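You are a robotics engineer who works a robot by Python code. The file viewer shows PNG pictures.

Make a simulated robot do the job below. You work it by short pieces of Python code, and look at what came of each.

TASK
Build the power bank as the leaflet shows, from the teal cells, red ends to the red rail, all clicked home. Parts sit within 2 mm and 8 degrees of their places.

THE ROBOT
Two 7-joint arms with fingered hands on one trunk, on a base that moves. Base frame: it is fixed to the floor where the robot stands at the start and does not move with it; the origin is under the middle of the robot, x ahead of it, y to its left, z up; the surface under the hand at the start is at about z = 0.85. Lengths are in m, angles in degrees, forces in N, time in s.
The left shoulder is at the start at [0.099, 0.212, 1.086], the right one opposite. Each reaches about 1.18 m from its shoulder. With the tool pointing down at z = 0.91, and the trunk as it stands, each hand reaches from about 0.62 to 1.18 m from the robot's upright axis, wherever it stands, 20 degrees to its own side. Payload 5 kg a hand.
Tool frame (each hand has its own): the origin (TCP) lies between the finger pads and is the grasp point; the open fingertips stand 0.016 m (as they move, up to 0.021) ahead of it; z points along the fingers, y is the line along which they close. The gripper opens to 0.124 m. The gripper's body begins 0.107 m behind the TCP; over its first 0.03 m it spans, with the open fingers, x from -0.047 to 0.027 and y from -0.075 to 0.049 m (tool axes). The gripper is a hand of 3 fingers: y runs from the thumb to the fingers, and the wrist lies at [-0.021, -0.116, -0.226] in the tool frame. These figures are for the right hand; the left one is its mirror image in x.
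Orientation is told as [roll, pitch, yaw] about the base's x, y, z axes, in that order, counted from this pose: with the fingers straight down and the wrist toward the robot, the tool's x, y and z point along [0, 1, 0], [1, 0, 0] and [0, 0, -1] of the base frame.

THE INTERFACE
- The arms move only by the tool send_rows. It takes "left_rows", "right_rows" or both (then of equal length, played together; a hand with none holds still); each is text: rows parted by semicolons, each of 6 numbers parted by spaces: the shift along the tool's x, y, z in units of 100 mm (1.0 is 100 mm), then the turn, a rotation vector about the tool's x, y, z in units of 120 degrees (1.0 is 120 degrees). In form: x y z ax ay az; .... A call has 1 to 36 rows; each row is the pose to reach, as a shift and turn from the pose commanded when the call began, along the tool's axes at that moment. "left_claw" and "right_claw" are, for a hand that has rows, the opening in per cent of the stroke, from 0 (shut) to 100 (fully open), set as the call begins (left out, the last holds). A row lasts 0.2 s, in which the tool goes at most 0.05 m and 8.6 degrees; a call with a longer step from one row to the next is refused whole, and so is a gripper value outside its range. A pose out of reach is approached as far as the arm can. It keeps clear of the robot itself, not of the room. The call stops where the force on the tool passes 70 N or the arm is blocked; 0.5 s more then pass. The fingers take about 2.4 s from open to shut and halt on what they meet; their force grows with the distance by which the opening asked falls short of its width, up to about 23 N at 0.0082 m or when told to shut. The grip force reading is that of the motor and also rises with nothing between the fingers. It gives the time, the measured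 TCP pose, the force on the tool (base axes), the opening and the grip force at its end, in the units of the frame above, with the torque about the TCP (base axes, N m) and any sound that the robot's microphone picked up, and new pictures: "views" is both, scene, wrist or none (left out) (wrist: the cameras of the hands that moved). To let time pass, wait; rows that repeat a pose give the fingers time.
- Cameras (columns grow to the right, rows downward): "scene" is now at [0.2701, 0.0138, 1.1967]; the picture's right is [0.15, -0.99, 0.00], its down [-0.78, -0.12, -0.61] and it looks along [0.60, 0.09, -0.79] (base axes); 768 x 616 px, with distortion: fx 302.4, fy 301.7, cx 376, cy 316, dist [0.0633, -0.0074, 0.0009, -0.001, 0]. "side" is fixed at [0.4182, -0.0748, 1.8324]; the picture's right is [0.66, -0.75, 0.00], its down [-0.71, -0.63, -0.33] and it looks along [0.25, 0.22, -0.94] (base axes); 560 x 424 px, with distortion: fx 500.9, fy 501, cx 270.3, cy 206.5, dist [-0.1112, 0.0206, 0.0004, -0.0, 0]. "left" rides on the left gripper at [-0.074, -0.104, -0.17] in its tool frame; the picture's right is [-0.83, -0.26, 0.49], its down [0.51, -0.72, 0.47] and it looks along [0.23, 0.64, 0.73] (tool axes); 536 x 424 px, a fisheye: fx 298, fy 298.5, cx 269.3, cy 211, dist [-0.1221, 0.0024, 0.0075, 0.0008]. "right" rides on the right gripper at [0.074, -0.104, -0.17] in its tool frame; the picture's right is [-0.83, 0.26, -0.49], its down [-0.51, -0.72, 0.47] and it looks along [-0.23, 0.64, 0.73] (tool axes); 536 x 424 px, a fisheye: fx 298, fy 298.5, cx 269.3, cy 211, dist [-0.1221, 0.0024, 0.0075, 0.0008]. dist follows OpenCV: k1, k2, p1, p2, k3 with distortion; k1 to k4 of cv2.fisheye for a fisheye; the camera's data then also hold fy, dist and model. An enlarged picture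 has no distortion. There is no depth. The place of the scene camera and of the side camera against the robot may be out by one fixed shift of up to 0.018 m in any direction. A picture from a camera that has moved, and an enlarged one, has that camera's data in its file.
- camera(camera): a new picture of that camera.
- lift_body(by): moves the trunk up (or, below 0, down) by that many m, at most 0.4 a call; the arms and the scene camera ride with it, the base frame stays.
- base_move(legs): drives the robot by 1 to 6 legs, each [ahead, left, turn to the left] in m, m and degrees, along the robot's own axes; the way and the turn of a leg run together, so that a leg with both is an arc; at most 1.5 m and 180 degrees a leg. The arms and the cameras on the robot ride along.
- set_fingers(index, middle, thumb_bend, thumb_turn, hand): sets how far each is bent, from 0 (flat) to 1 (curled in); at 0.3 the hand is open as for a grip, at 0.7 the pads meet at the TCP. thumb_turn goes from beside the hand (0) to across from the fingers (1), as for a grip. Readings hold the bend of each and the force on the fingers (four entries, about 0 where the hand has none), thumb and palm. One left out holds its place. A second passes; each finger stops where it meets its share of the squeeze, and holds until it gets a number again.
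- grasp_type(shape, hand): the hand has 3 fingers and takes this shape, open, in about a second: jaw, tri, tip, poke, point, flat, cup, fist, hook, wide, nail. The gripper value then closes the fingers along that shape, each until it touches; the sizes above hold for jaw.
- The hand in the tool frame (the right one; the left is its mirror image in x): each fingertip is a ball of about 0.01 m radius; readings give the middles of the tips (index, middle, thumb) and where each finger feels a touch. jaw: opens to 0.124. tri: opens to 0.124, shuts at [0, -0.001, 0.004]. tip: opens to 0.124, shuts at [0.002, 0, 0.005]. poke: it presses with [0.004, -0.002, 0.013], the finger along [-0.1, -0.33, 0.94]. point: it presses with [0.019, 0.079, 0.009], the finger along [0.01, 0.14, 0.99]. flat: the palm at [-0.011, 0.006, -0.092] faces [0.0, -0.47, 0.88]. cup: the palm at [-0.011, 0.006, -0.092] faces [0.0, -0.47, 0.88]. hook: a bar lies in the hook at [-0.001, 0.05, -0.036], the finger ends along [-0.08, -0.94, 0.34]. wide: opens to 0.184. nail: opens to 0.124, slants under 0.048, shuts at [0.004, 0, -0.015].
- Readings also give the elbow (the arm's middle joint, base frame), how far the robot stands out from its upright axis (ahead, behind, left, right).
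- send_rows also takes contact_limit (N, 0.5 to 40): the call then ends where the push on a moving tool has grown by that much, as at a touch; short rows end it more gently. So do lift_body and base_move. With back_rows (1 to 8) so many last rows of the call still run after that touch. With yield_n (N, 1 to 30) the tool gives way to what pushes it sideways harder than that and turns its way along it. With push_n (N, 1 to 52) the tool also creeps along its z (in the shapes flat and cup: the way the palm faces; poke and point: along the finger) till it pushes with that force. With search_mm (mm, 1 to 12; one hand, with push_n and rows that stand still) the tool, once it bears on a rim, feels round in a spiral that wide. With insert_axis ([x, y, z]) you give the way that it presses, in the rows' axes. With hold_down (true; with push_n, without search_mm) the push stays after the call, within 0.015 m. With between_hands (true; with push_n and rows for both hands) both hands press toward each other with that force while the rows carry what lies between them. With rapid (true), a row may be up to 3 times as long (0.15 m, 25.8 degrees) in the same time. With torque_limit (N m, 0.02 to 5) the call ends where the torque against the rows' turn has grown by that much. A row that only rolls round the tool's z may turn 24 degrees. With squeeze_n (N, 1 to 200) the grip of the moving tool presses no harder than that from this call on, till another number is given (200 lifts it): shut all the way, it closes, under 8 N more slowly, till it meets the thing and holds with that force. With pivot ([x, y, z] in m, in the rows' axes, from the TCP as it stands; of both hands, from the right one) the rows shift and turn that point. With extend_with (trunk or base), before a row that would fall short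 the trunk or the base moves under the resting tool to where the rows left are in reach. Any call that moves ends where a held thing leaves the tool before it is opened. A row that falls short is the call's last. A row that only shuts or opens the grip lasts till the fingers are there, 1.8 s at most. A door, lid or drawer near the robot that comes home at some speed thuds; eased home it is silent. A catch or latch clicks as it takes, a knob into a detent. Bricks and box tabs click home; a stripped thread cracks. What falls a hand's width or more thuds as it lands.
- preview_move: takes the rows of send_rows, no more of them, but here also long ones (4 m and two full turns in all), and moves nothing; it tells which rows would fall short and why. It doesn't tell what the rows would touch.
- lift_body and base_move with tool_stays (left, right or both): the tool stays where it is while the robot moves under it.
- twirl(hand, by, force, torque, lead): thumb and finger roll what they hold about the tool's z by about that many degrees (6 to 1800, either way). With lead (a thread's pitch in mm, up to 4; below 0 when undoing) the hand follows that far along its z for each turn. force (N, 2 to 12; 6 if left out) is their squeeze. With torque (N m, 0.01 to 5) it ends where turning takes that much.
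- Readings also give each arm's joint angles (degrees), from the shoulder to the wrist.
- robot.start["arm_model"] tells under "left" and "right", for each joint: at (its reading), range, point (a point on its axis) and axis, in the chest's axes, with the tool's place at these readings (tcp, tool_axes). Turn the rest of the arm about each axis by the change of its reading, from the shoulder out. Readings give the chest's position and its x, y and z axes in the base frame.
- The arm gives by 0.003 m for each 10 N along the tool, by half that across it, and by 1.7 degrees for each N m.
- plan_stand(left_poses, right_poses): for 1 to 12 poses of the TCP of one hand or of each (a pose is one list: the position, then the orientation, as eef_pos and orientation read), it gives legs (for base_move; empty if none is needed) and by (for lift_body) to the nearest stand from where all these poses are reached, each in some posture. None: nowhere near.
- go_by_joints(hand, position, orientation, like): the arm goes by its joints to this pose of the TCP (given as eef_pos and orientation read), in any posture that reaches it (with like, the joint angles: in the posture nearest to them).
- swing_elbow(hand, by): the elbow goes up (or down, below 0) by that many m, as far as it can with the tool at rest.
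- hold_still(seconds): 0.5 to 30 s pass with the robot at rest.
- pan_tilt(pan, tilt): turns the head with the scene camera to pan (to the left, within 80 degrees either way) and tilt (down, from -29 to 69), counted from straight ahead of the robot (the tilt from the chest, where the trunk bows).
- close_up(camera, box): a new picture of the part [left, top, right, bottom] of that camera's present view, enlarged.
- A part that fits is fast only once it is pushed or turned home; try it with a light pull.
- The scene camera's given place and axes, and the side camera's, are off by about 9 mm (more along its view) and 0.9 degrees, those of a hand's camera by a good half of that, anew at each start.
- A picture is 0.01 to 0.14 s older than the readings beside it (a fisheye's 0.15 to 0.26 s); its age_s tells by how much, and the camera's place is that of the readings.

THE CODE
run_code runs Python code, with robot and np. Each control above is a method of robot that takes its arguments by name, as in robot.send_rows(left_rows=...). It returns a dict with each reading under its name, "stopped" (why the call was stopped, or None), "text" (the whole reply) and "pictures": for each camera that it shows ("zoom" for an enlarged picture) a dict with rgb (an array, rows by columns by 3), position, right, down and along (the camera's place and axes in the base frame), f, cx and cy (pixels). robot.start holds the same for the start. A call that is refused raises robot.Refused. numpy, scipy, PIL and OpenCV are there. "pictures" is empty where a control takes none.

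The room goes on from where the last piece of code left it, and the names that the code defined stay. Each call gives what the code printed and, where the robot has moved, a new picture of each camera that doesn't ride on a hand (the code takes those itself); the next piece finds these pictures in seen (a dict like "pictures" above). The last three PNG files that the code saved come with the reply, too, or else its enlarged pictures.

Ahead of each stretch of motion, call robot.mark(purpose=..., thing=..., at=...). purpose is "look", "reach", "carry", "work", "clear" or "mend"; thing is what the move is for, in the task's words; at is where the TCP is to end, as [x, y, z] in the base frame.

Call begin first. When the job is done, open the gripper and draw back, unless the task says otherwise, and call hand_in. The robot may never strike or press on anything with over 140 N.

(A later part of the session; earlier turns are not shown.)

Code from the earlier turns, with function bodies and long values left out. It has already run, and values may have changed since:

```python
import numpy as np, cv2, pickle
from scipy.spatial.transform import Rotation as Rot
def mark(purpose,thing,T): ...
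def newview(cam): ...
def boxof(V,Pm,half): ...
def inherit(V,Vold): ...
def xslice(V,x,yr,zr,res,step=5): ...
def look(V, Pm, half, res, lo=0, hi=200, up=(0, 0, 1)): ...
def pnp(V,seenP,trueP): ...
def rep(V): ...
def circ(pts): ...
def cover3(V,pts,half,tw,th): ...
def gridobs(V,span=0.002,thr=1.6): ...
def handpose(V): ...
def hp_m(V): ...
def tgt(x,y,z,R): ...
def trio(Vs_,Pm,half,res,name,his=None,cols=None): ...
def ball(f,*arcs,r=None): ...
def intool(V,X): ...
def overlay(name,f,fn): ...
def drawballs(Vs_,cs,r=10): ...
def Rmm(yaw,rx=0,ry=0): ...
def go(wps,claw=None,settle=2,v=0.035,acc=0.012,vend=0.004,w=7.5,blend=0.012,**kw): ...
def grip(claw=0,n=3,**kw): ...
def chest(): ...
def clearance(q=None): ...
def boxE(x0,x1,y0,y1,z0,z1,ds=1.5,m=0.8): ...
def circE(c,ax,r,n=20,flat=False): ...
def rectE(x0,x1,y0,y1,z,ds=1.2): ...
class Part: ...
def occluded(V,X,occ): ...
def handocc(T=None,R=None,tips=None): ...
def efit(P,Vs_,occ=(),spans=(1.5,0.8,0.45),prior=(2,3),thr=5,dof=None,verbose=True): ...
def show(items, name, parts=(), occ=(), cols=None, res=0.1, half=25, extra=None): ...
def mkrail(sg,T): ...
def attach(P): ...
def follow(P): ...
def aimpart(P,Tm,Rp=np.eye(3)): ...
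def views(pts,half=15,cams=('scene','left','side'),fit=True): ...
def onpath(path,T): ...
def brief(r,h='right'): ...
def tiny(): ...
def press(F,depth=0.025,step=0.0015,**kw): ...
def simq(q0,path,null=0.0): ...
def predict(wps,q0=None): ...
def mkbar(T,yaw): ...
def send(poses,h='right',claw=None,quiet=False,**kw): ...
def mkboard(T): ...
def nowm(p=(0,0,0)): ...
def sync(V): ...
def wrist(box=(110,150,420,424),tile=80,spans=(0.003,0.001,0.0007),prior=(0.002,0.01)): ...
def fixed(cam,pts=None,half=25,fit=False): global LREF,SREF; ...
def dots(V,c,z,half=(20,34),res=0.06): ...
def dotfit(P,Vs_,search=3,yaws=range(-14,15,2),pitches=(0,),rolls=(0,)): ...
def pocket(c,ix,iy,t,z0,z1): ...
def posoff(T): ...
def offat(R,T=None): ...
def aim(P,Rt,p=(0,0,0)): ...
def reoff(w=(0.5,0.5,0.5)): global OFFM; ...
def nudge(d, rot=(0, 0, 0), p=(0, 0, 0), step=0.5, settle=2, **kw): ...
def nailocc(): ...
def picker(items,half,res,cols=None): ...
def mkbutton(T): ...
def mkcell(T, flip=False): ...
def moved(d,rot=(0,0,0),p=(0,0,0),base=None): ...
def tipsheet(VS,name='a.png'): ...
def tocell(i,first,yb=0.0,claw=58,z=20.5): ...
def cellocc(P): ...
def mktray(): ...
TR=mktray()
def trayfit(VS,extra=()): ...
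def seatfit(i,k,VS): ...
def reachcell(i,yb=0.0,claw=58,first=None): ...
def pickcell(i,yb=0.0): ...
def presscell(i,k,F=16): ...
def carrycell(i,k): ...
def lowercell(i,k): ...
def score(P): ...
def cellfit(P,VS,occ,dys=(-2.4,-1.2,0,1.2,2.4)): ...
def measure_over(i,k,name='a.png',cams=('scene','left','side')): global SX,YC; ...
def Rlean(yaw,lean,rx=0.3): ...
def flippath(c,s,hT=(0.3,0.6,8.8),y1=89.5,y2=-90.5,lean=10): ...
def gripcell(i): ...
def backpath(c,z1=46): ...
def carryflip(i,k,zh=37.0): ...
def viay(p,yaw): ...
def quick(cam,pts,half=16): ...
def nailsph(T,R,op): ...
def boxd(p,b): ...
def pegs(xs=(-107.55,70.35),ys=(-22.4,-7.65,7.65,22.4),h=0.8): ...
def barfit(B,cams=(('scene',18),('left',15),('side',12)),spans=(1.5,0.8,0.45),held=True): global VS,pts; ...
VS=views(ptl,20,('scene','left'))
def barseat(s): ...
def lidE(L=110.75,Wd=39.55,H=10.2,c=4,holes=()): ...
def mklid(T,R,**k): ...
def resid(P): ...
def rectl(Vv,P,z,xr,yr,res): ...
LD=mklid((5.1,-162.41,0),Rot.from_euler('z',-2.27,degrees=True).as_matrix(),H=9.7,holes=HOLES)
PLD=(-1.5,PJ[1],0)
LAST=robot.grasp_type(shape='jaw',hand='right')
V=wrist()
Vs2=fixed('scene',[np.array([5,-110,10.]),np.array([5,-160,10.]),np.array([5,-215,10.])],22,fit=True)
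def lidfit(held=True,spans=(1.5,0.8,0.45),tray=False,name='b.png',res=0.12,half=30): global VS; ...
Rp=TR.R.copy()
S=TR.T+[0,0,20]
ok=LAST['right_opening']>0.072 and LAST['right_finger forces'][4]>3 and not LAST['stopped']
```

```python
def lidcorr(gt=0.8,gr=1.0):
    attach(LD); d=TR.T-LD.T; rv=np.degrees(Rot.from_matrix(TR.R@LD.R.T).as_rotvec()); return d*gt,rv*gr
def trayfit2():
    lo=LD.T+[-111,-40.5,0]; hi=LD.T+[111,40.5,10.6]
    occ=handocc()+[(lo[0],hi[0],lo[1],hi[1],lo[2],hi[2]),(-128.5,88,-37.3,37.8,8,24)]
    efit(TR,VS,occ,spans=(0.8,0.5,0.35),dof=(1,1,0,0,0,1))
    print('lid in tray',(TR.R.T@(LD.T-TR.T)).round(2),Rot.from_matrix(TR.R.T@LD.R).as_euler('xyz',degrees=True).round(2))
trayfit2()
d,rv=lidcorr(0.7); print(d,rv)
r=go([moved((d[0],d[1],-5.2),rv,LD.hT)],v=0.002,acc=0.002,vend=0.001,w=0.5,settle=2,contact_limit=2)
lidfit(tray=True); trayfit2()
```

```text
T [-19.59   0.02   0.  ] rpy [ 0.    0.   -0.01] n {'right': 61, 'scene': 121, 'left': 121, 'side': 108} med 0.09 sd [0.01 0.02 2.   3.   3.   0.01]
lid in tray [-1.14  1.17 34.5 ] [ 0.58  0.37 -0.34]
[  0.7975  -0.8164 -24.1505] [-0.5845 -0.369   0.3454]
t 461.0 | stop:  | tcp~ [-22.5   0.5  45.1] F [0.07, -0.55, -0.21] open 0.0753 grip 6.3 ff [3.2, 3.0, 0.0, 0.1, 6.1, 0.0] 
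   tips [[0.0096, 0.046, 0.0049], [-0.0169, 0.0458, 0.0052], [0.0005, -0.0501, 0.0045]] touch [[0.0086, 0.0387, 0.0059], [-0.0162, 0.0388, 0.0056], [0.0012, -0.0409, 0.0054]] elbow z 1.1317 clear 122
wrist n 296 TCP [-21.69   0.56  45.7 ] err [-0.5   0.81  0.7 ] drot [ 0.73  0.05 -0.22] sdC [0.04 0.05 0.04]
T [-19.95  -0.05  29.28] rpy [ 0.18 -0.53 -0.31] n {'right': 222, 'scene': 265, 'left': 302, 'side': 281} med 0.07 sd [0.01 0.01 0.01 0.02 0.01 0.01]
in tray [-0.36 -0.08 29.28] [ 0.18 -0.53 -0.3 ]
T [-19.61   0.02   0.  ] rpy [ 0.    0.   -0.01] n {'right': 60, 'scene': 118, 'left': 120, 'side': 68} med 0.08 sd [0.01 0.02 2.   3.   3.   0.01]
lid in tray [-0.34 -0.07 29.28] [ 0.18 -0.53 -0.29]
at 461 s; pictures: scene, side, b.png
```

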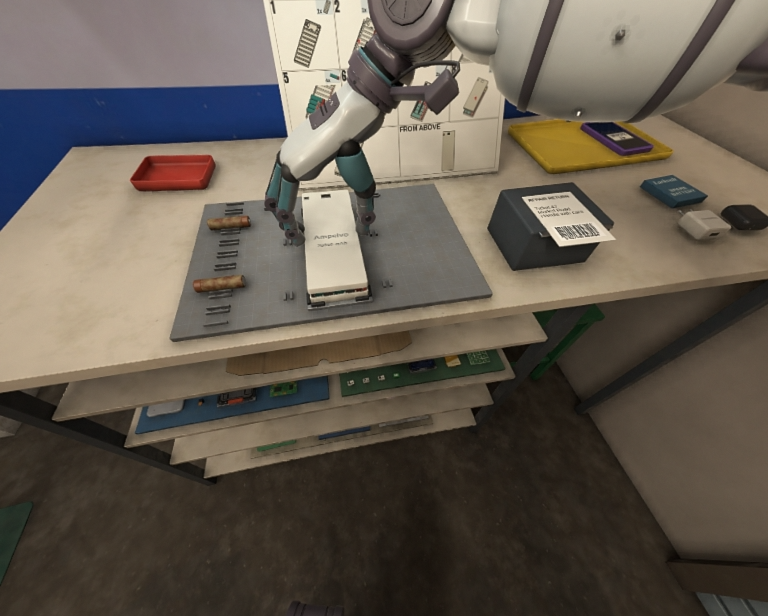

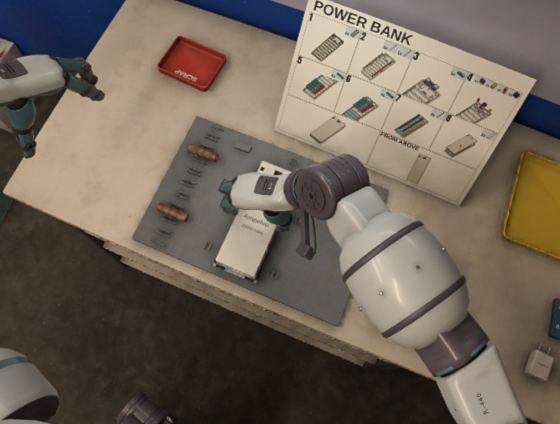

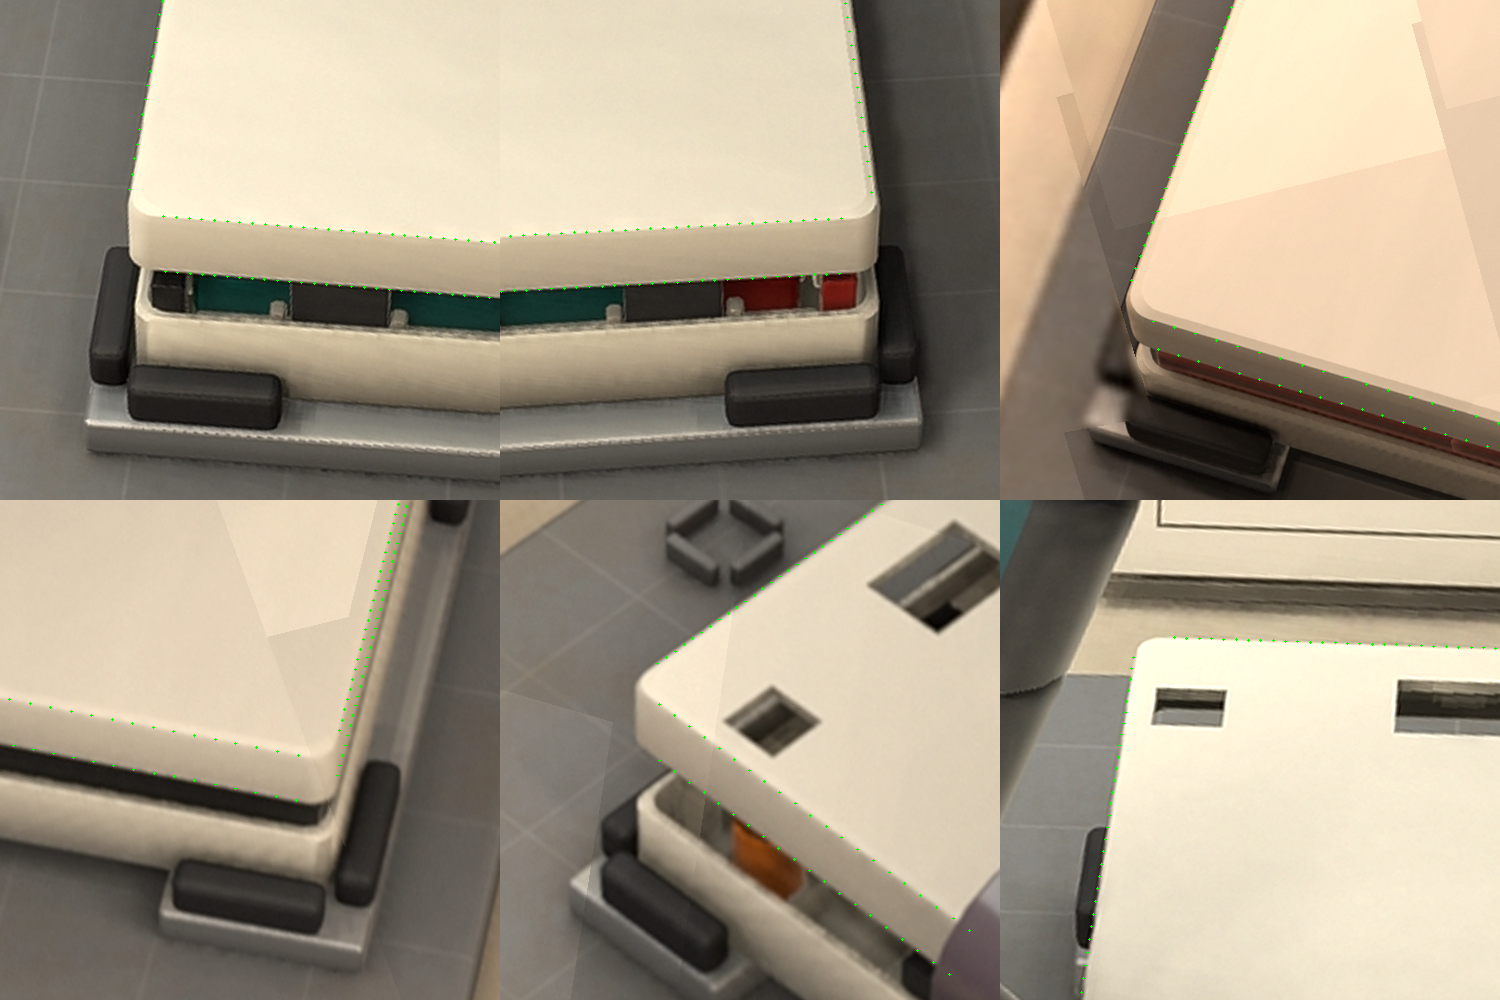

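```python
TR.T=np.array([-19.9,0.1,0.]); attach(LD)
r=go([moved((0.0,0.1,-3.6),(-0.15,0.4,0.32),LD.hT)],v=0.0015,acc=0.0015,vend=0.001,w=0.3,settle=2,contact_limit=2)
lidfit(tray=True)
print(LAST['right_fingertips'])
```

```text
t 462.4 | stop:  | tcp~ [-21.7  -0.2  41.5] F [-0.21, 0.01, -0.46] open 0.0753 grip 6.6 ff [3.2, 3.0, 0.0, 0.0, 6.0, 0.0] 
   tips [[0.0096, 0.046, 0.0049], [-0.0169, 0.0458, 0.0052], [0.0005, -0.0501, 0.0045]] touch [[0.009, 0.0396, 0.0065], [-0.0159, 0.0391, 0.0055], [0.0009, -0.0407, 0.0062]] elbow z 1.1329 clear 120
wrist n 277 TCP [-22.75   0.3   42.03] err [-1.67  0.42  0.62] drot [ 0.38 -0.24 -0.54] sdC [0.04 0.05 0.04]
T [-21.01  -0.26  25.75] rpy [-0.18 -0.42 -0.31] n {'right': 218, 'scene': 264, 'left': 282, 'side': 268} med 0.06 sd [0.01 0.01 0.01 0.02 0.01 0.01]
in tray [-1.11 -0.36 25.75] [-0.18 -0.42 -0.3 ]
[[0.0096, 0.046, 0.0049], [-0.0169, 0.0458, 0.0052], [0.0005, -0.0501, 0.0045]]
at 462 s; pictures: scene, side, b.png
```

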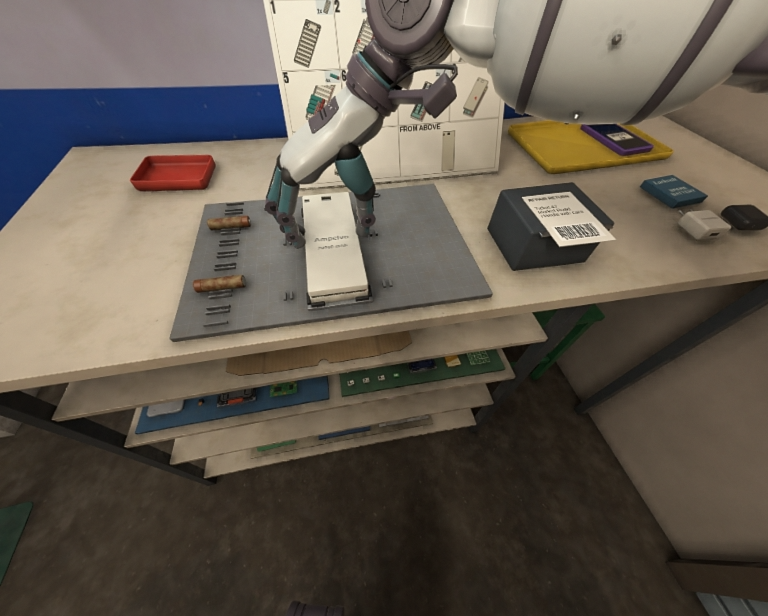

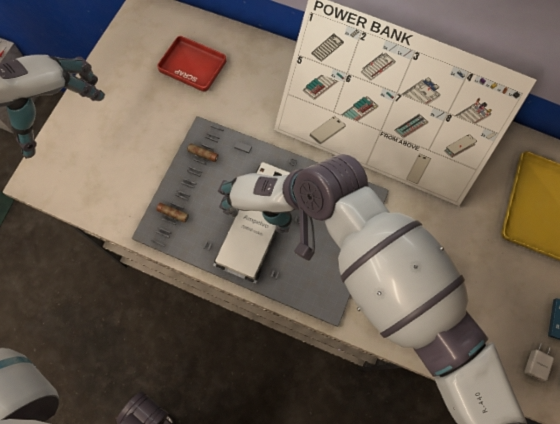

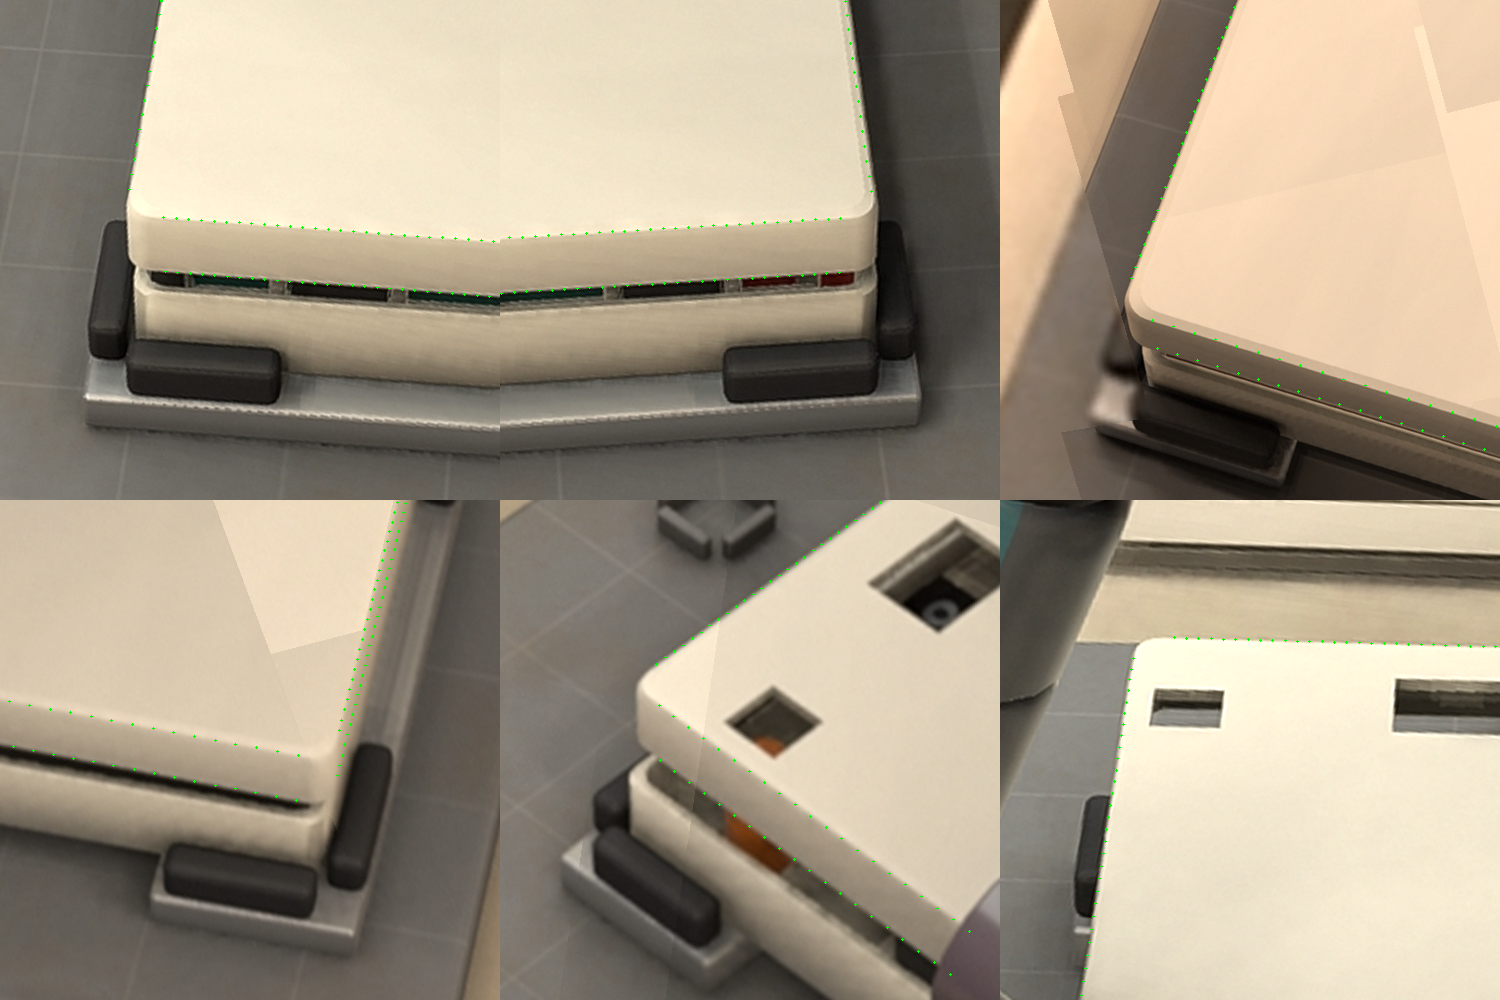

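```python
attach(LD)
r=go([moved((0.8,0.3,-0.4),(0,0.2,0.35),LD.hT)],v=0.0006,acc=0.0006,vend=0.0006,w=0.25,settle=2,contact_limit=2)
lidfit(tray=True)
print(LAST['right_fingertips'])
```

```text
t 463.6 | stop:  | tcp~ [-21.2   0.4  42.1] F [-0.03, -0.02, -0.28] open 0.0753 grip 7.1 ff [3.2, 2.9, 0.0, 0.0, 5.9, 0.0] 
   tips [[0.0096, 0.046, 0.0049], [-0.0169, 0.0458, 0.0052], [0.0005, -0.0501, 0.0045]] touch [[0.0094, 0.039, 0.0061], [-0.0163, 0.0392, 0.0063], [0.0008, -0.0411, 0.0062]] elbow z 1.1328 clear 119
wrist n 267 TCP [-21.53   0.63  41.84] err [-1.31  0.46  0.81] drot [ 0.39 -0.44 -0.39] sdC [0.04 0.05 0.04]
T [-19.76   0.02  25.55] rpy [-0.24 -0.4   0.16] n {'right': 220, 'scene': 235, 'left': 300, 'side': 251} med 0.05 sd [0.01 0.01 0.01 0.02 0.01 0.01]
in tray [ 0.14 -0.08 25.55] [-0.24 -0.4   0.17]
[[0.0096, 0.046, 0.0049], [-0.0169, 0.0458, 0.0052], [0.0005, -0.0501, 0.0045]]
at 464 s; pictures: scene, side, b.png
```

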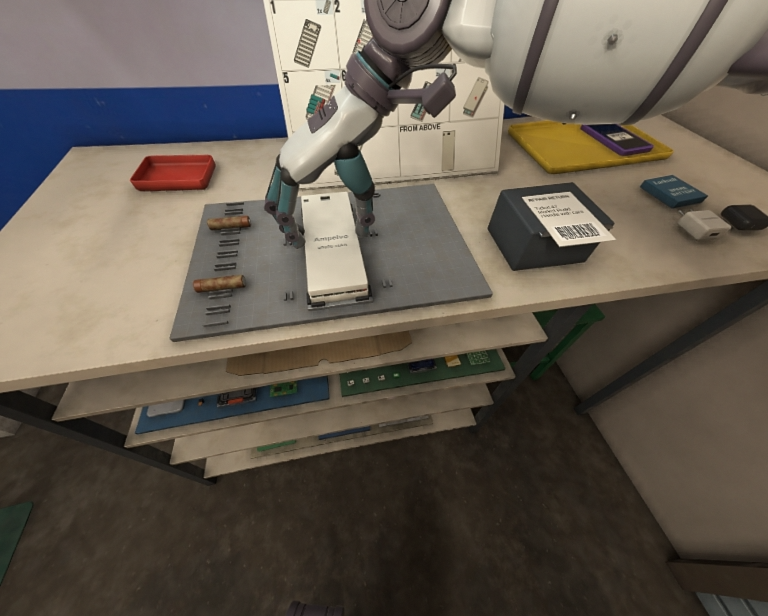

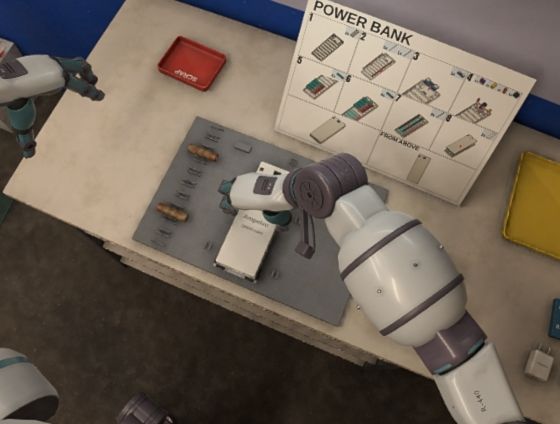

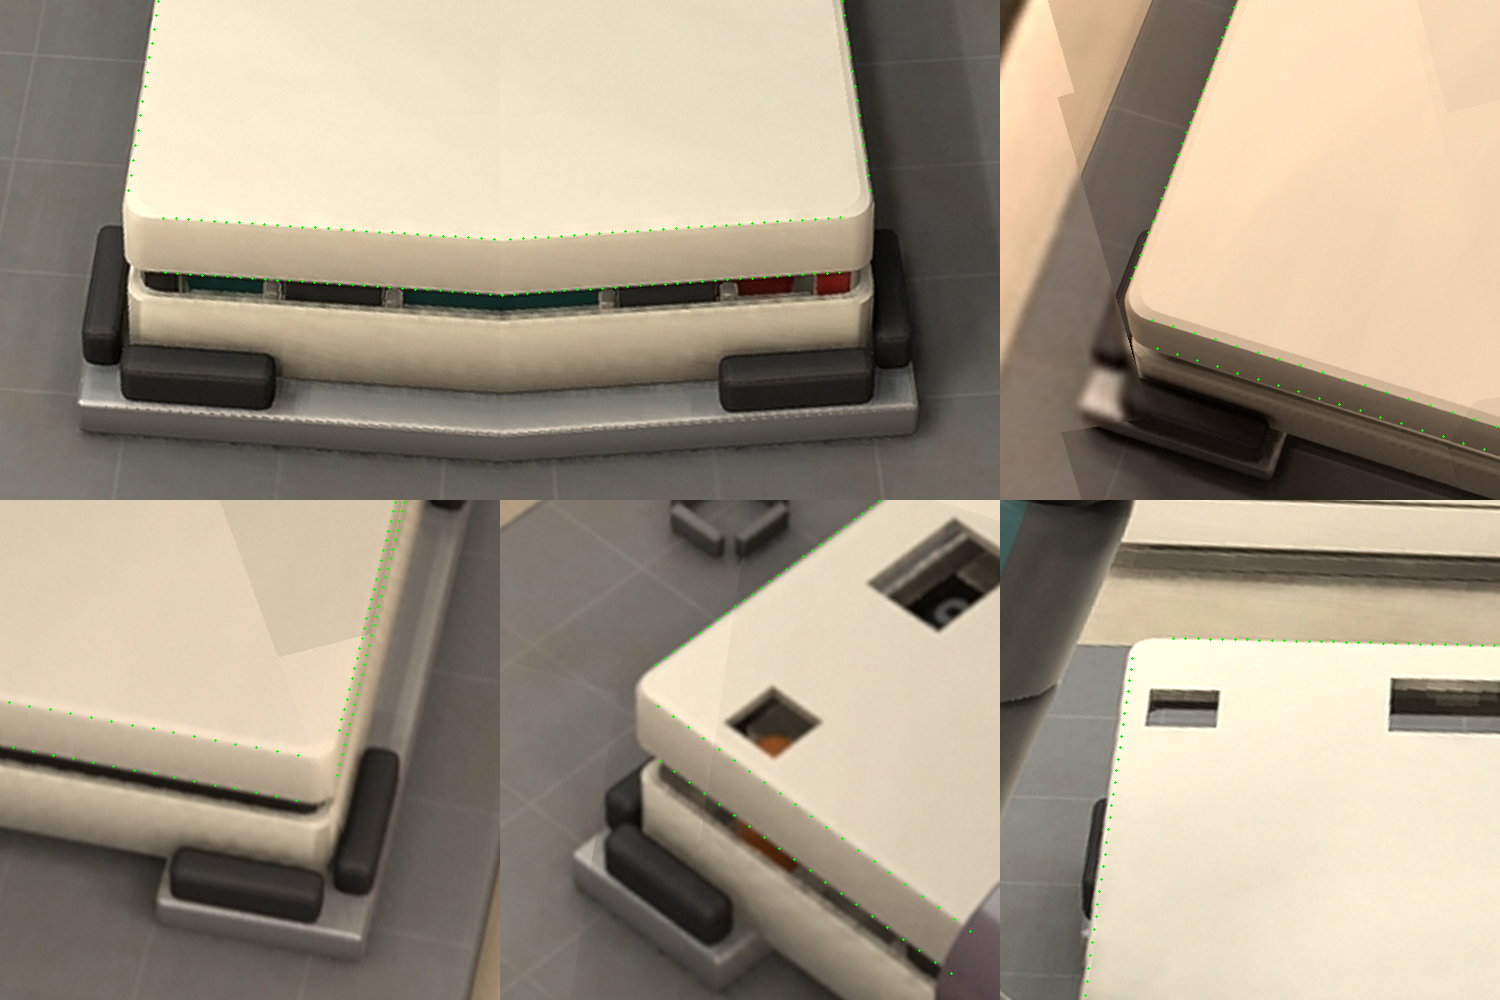

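```python
attach(LD)
r=go([moved((0.1,0.0,-6.6),(0,0,-0.1),LD.hT)],v=0.0009,acc=0.0009,vend=0.0009,w=0.25,settle=1,contact_limit=2.5)
lidfit(tray=True,spans=(2,1.2,0.8,0.45))
print(LAST['right_fingertips'])
```

```text
t 465.2 | stop: stopped in row 6 (right hand): the force on the tool changed by as much as was asked; the commanded pose now lies on the row's line, as far along as t | tcp~ [-21.2  -0.8  39.1] F [-1.5, 0.0, -0.1] open 0.0753 grip 6.8 ff [3.3, 3.0, 0.0, 0.1, 6.2, 0.0] 
   tips [[0.0096, 0.046, 0.0049], [-0.0169, 0.0458, 0.0052], [-0.0004, -0.0506, 0.0045]] touch [[0.0089, 0.0398, 0.0057], [-0.0163, 0.0384, 0.006], [0.0003, -0.0406, 0.0061]] elbow z 1.1272 clear 117
wrist n 283 TCP [-21.34   0.14  39.93] err [-1.15 -0.04  0.79] drot [ 0.41 -0.42 -0.39] sdC [0.04 0.05 0.04]
T [-19.58  -0.45  23.82] rpy [0.05 0.1  0.49] n {'right': 221, 'scene': 276, 'left': 299, 'side': 276} med 0.06 sd [0.01 0.01 0.01 0.02 0.01 0.01]
in tray [ 0.32 -0.55 23.82] [0.05 0.1  0.51]
[[0.0096, 0.046, 0.0049], [-0.0169, 0.0458, 0.0052], [-0.0004, -0.0506, 0.0045]]
at 465 s; pictures: scene, side, b.png
```

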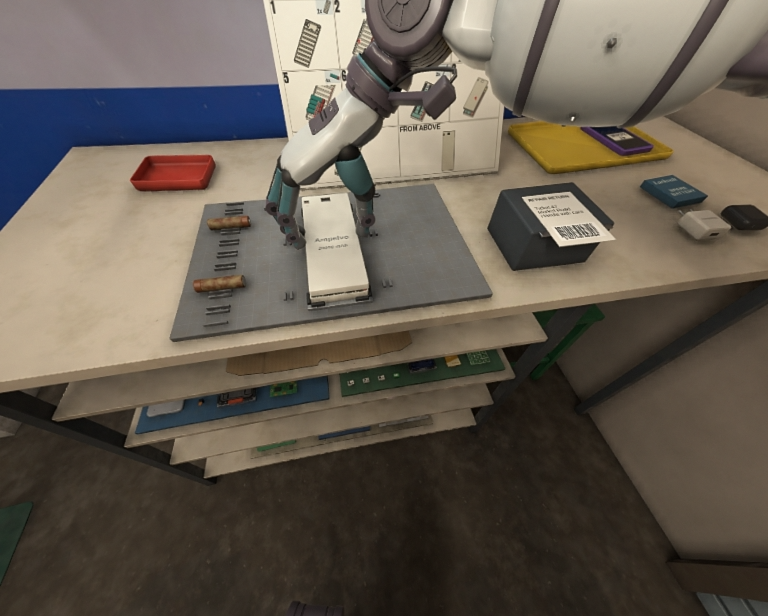

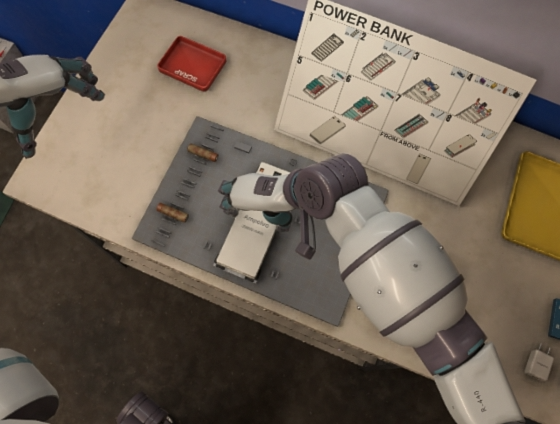

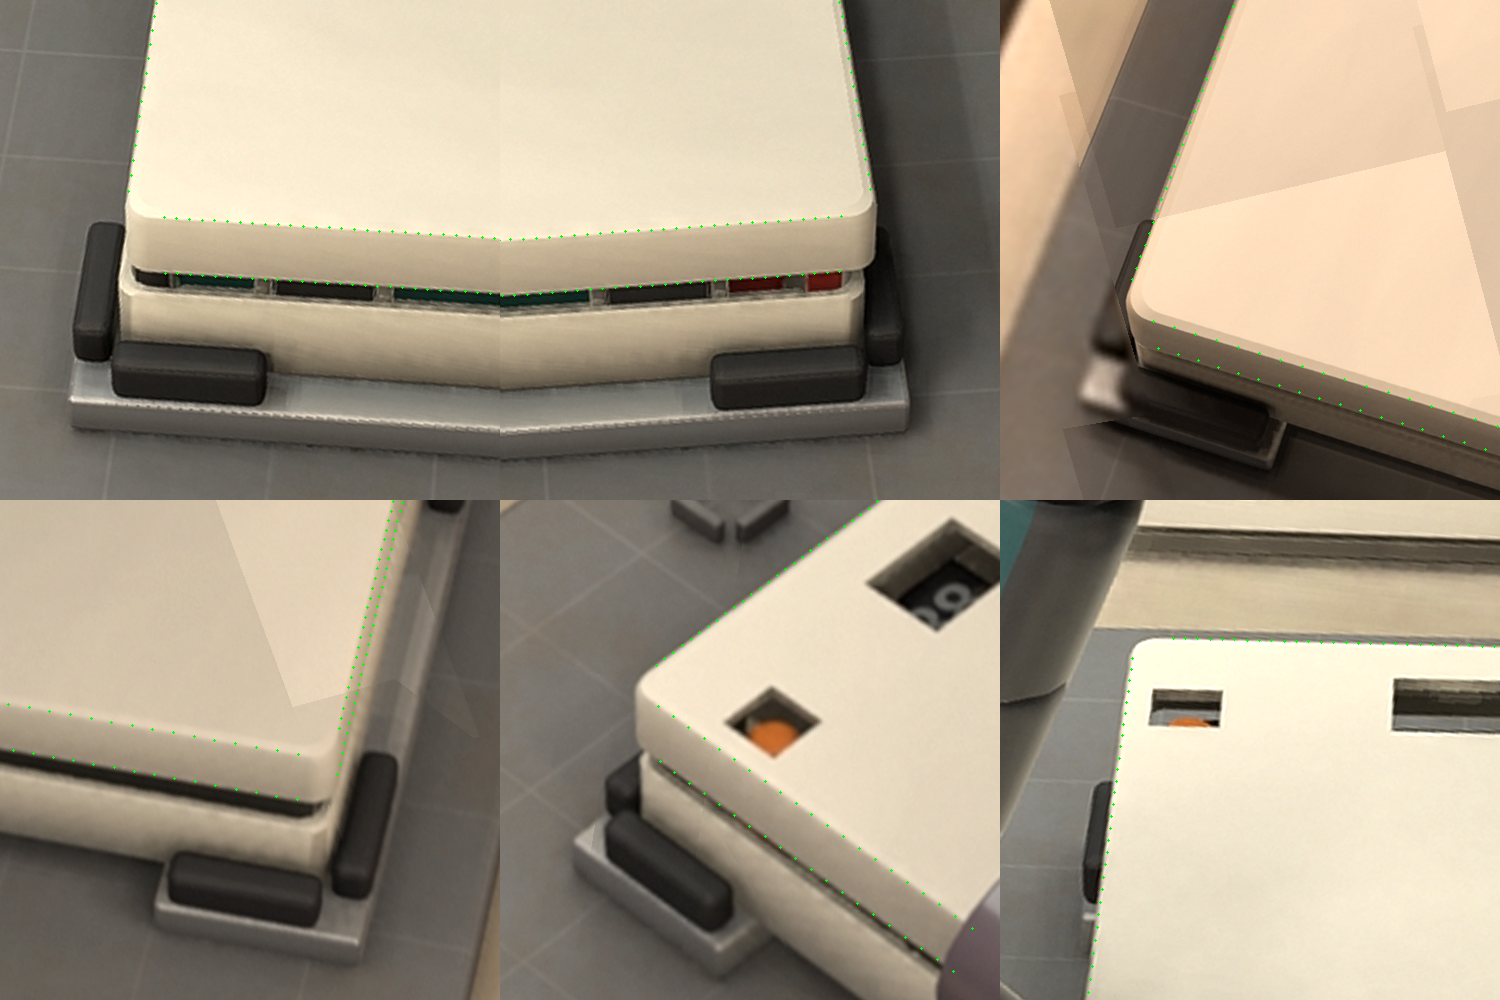

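```python
attach(LD)
r=go([moved((-0.35,0.55,0.2),(0,0,-0.55),LD.hT)],v=0.0005,acc=0.0005,vend=0.0005,w=0.25,settle=2)
lidfit(tray=True)
print(LAST['right_fingertips'])
```

```text
t 466.5 | stop:  | tcp~ [-19.3   0.4  39.1] F [-1.18, -0.68, -0.05] open 0.0753 grip 6.6 ff [3.3, 2.8, 0.1, 0.0, 6.2, 0.1] 
   tips [[0.0096, 0.046, 0.0049], [-0.0169, 0.0458, 0.0052], [-0.0004, -0.0506, 0.0045]] touch [[0.0096, 0.0381, 0.0066], [-0.0162, 0.0389, 0.0059], [-0.0004, -0.0415, 0.0059]] elbow z 1.1272 clear 117
wrist n 292 TCP [-20.8    0.75  39.94] err [-0.25  0.02 -0.21] drot [ 0.44 -0.39 -0.35] sdC [0.04 0.05 0.05]
T [-19.12   0.14  23.62] rpy [-0.02  0.29  0.07] n {'right': 222, 'scene': 275, 'left': 303, 'side': 272} med 0.08 sd [0.01 0.01 0.01 0.02 0.01 0.01]
in tray [ 0.78  0.04 23.62] [-0.02  0.29  0.08]
[[0.0096, 0.046, 0.0049], [-0.0169, 0.0458, 0.0052], [-0.0004, -0.0506, 0.0045]]
at 467 s; pictures: scene, side, b.png
```

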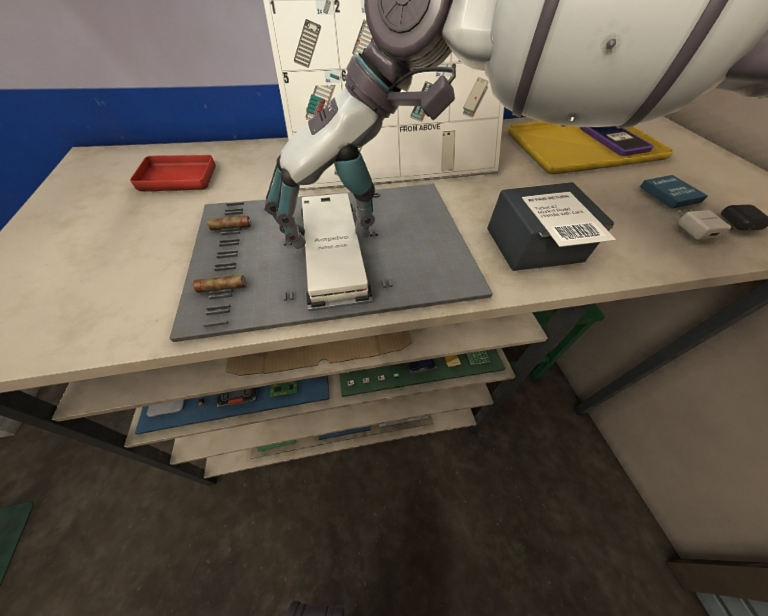

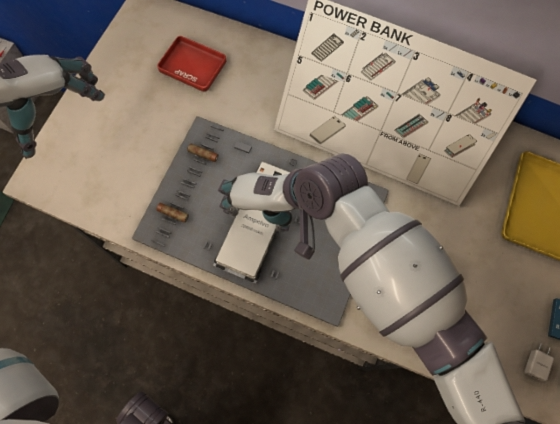

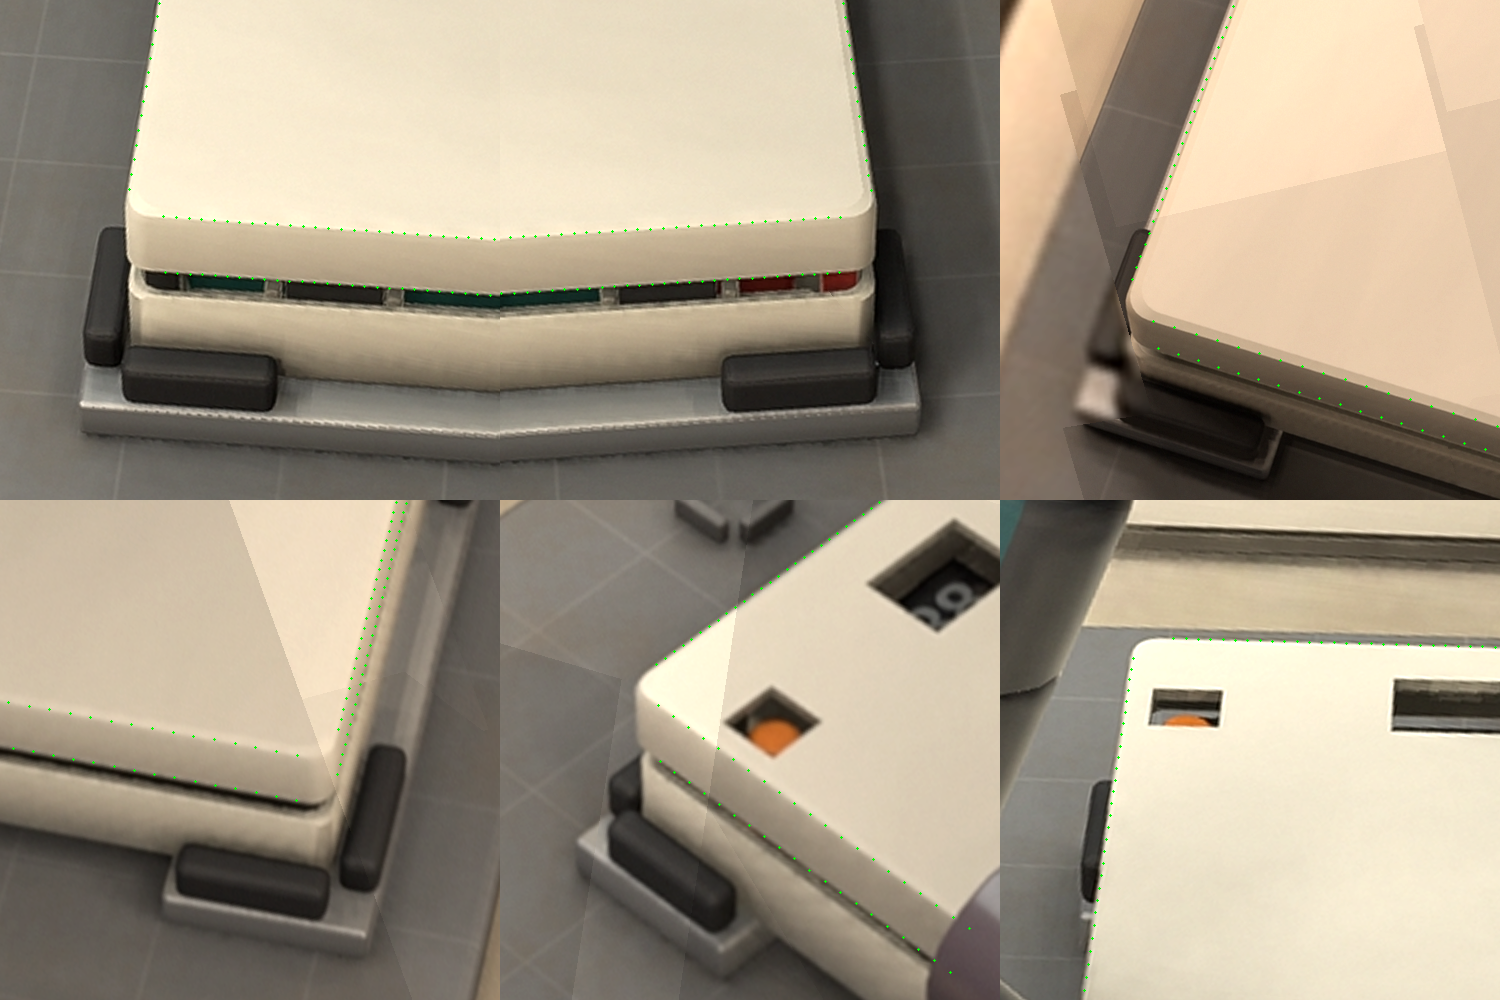

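```python
attach(LD)
r=go([moved((-0.8,0.0,-0.1))],v=0.0004,acc=0.0004,vend=0.0004,w=0.25,settle=2)
lidfit(tray=True); T0=TR.T.copy(); R0=TR.R.copy(); trayfit2(); TR.T=T0; TR.R=R0
print(LAST['right_fingertips'])
```

```text
t 467.8 | stop:  | tcp~ [-19.6   0.2  39.4] F [-0.9, -0.07, -0.34] open 0.0753 grip 6.6 ff [3.3, 2.9, 0.1, 0.0, 6.1, 0.0] 
   tips [[0.0096, 0.046, 0.0049], [-0.0169, 0.0458, 0.0052], [-0.0004, -0.0506, 0.0045]] touch [[0.0086, 0.0392, 0.006], [-0.0159, 0.0388, 0.0059], [0.0003, -0.041, 0.0057]] elbow z 1.1272 clear 117
wrist n 289 TCP [-20.96   0.68  40.2 ] err [ 0.39 -0.05  0.15] drot [ 0.43 -0.41 -0.36] sdC [0.04 0.05 0.05]
T [-19.13   0.08  23.89] rpy [-0.01  0.14  0.09] n {'right': 221, 'scene': 273, 'left': 306, 'side': 278} med 0.07 sd [0.01 0.01 0.01 0.02 0.01 0.01]
in tray [ 0.77 -0.02 23.89] [-0.01  0.14  0.1 ]
T [-19.73  -0.38   0.  ] rpy [0.   0.   0.08] n {'right': 44, 'scene': 113, 'left': 71, 'side': 66} med 0.07 sd [0.02 0.02 2.   3.   3.   0.02]
lid in tray [ 0.6   0.47 23.89] [-0.01  0.14  0.01]
[[0.0096, 0.046, 0.0049], [-0.0169, 0.0458, 0.0052], [-0.0004, -0.0506, 0.0045]]
at 468 s; pictures: scene, side, b.png
```

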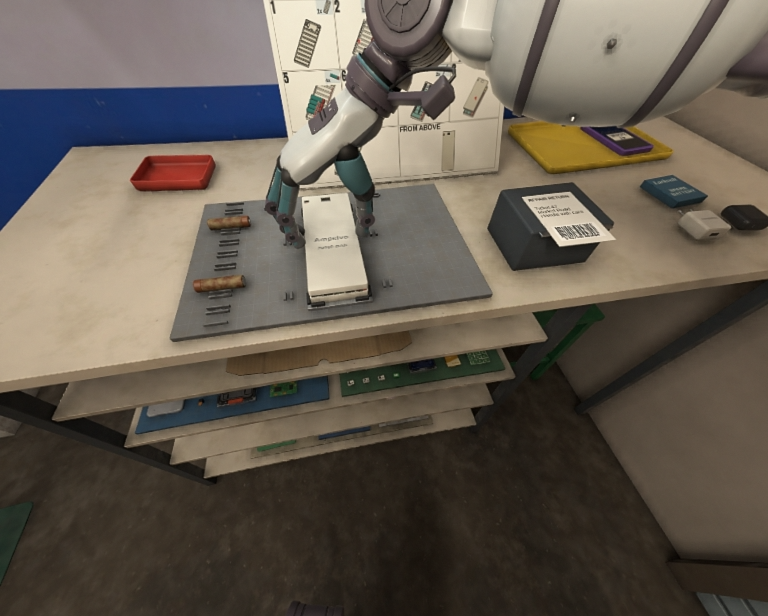

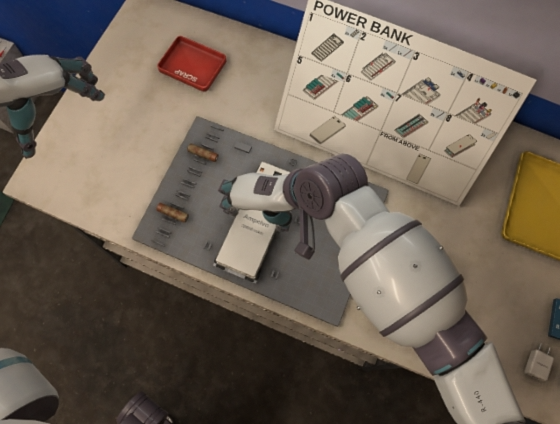

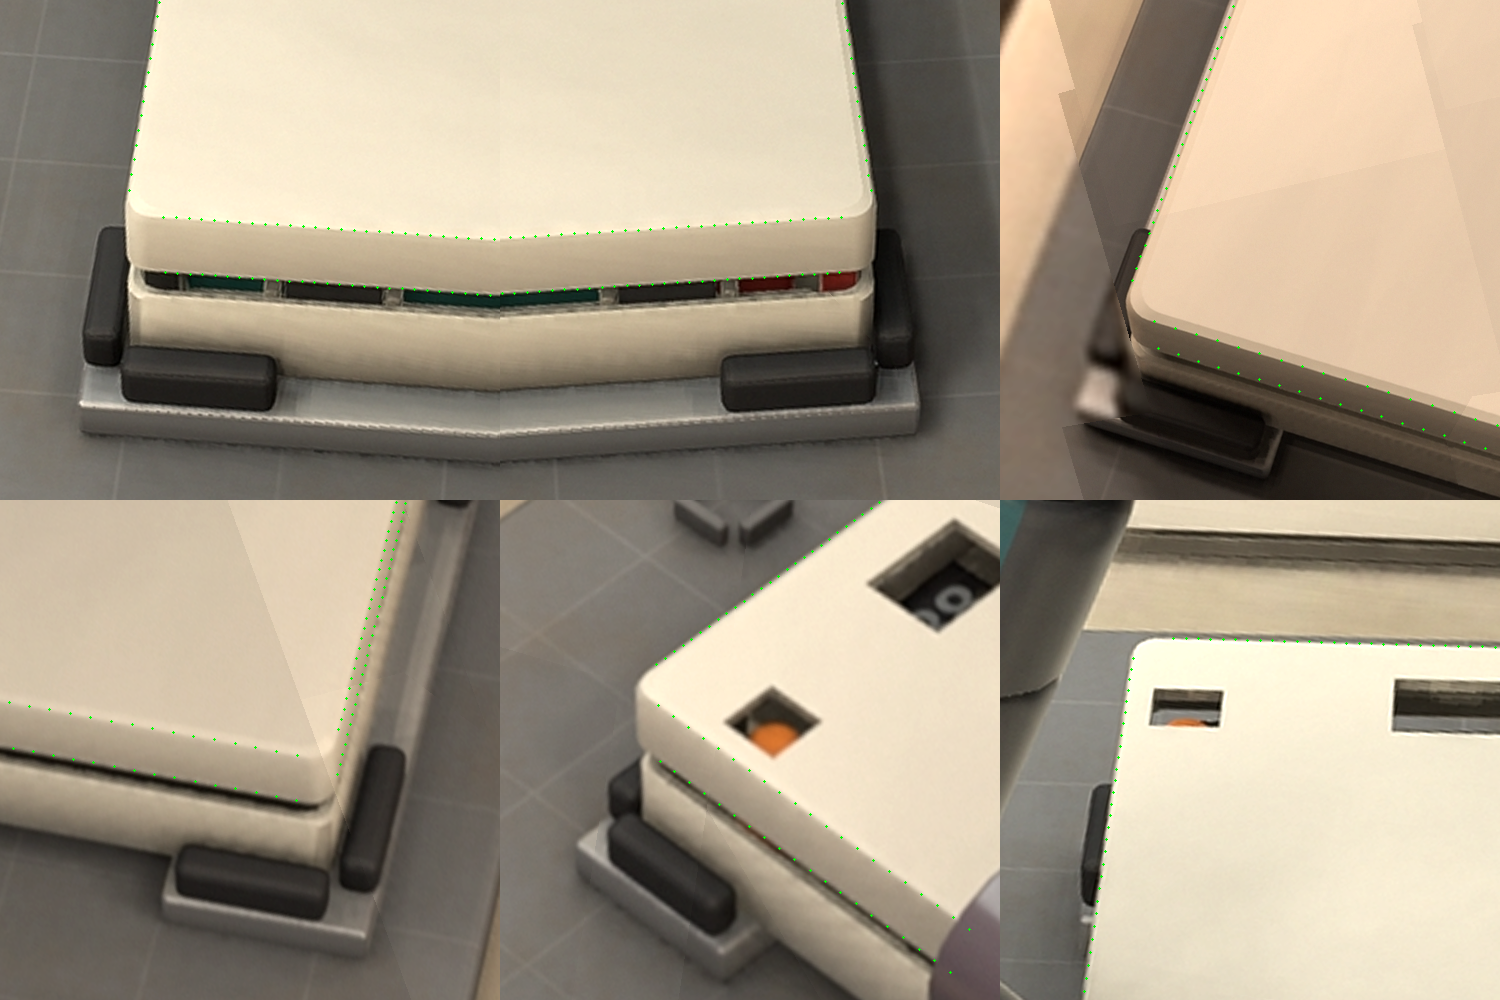

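```python
attach(LD)
r=go([moved((-0.85,0.0,0.1))],v=0.00085,acc=0.00085,vend=0.00085,w=0.25,settle=2)
lidfit(tray=True)
print(LAST['right_fingertips'])
```

```text
t 468.7 | stop:  | tcp~ [-22.9   1.3  40.6] F [-0.11, 0.2, -0.45] open 0.0753 grip 7.3 ff [3.2, 3.2, 0.0, 0.0, 6.2, 0.0] 
   tips [[0.0096, 0.046, 0.0049], [-0.0169, 0.0458, 0.0052], [-0.0004, -0.0506, 0.0045]] touch [[0.0091, 0.0391, 0.0068], [-0.0157, 0.0388, 0.0065], [-0.0003, -0.0418, 0.0057]] elbow z 1.1302 clear 119
wrist n 286 TCP [-23.     1.22  41.04] err [-0.8   0.49  0.89] drot [ 0.43 -0.44 -0.35] sdC [0.04 0.06 0.05]
T [-20.89   0.64  24.71] rpy [-0.04 -0.39  0.22] n {'right': 221, 'scene': 273, 'left': 292, 'side': 269} med 0.09 sd [0.01 0.01 0.01 0.02 0.01 0.01]
in tray [-0.99  0.54 24.71] [-0.04 -0.39  0.23]
[[0.0096, 0.046, 0.0049], [-0.0169, 0.0458, 0.0052], [-0.0004, -0.0506, 0.0045]]
at 469 s; pictures: scene, side, b.png
```

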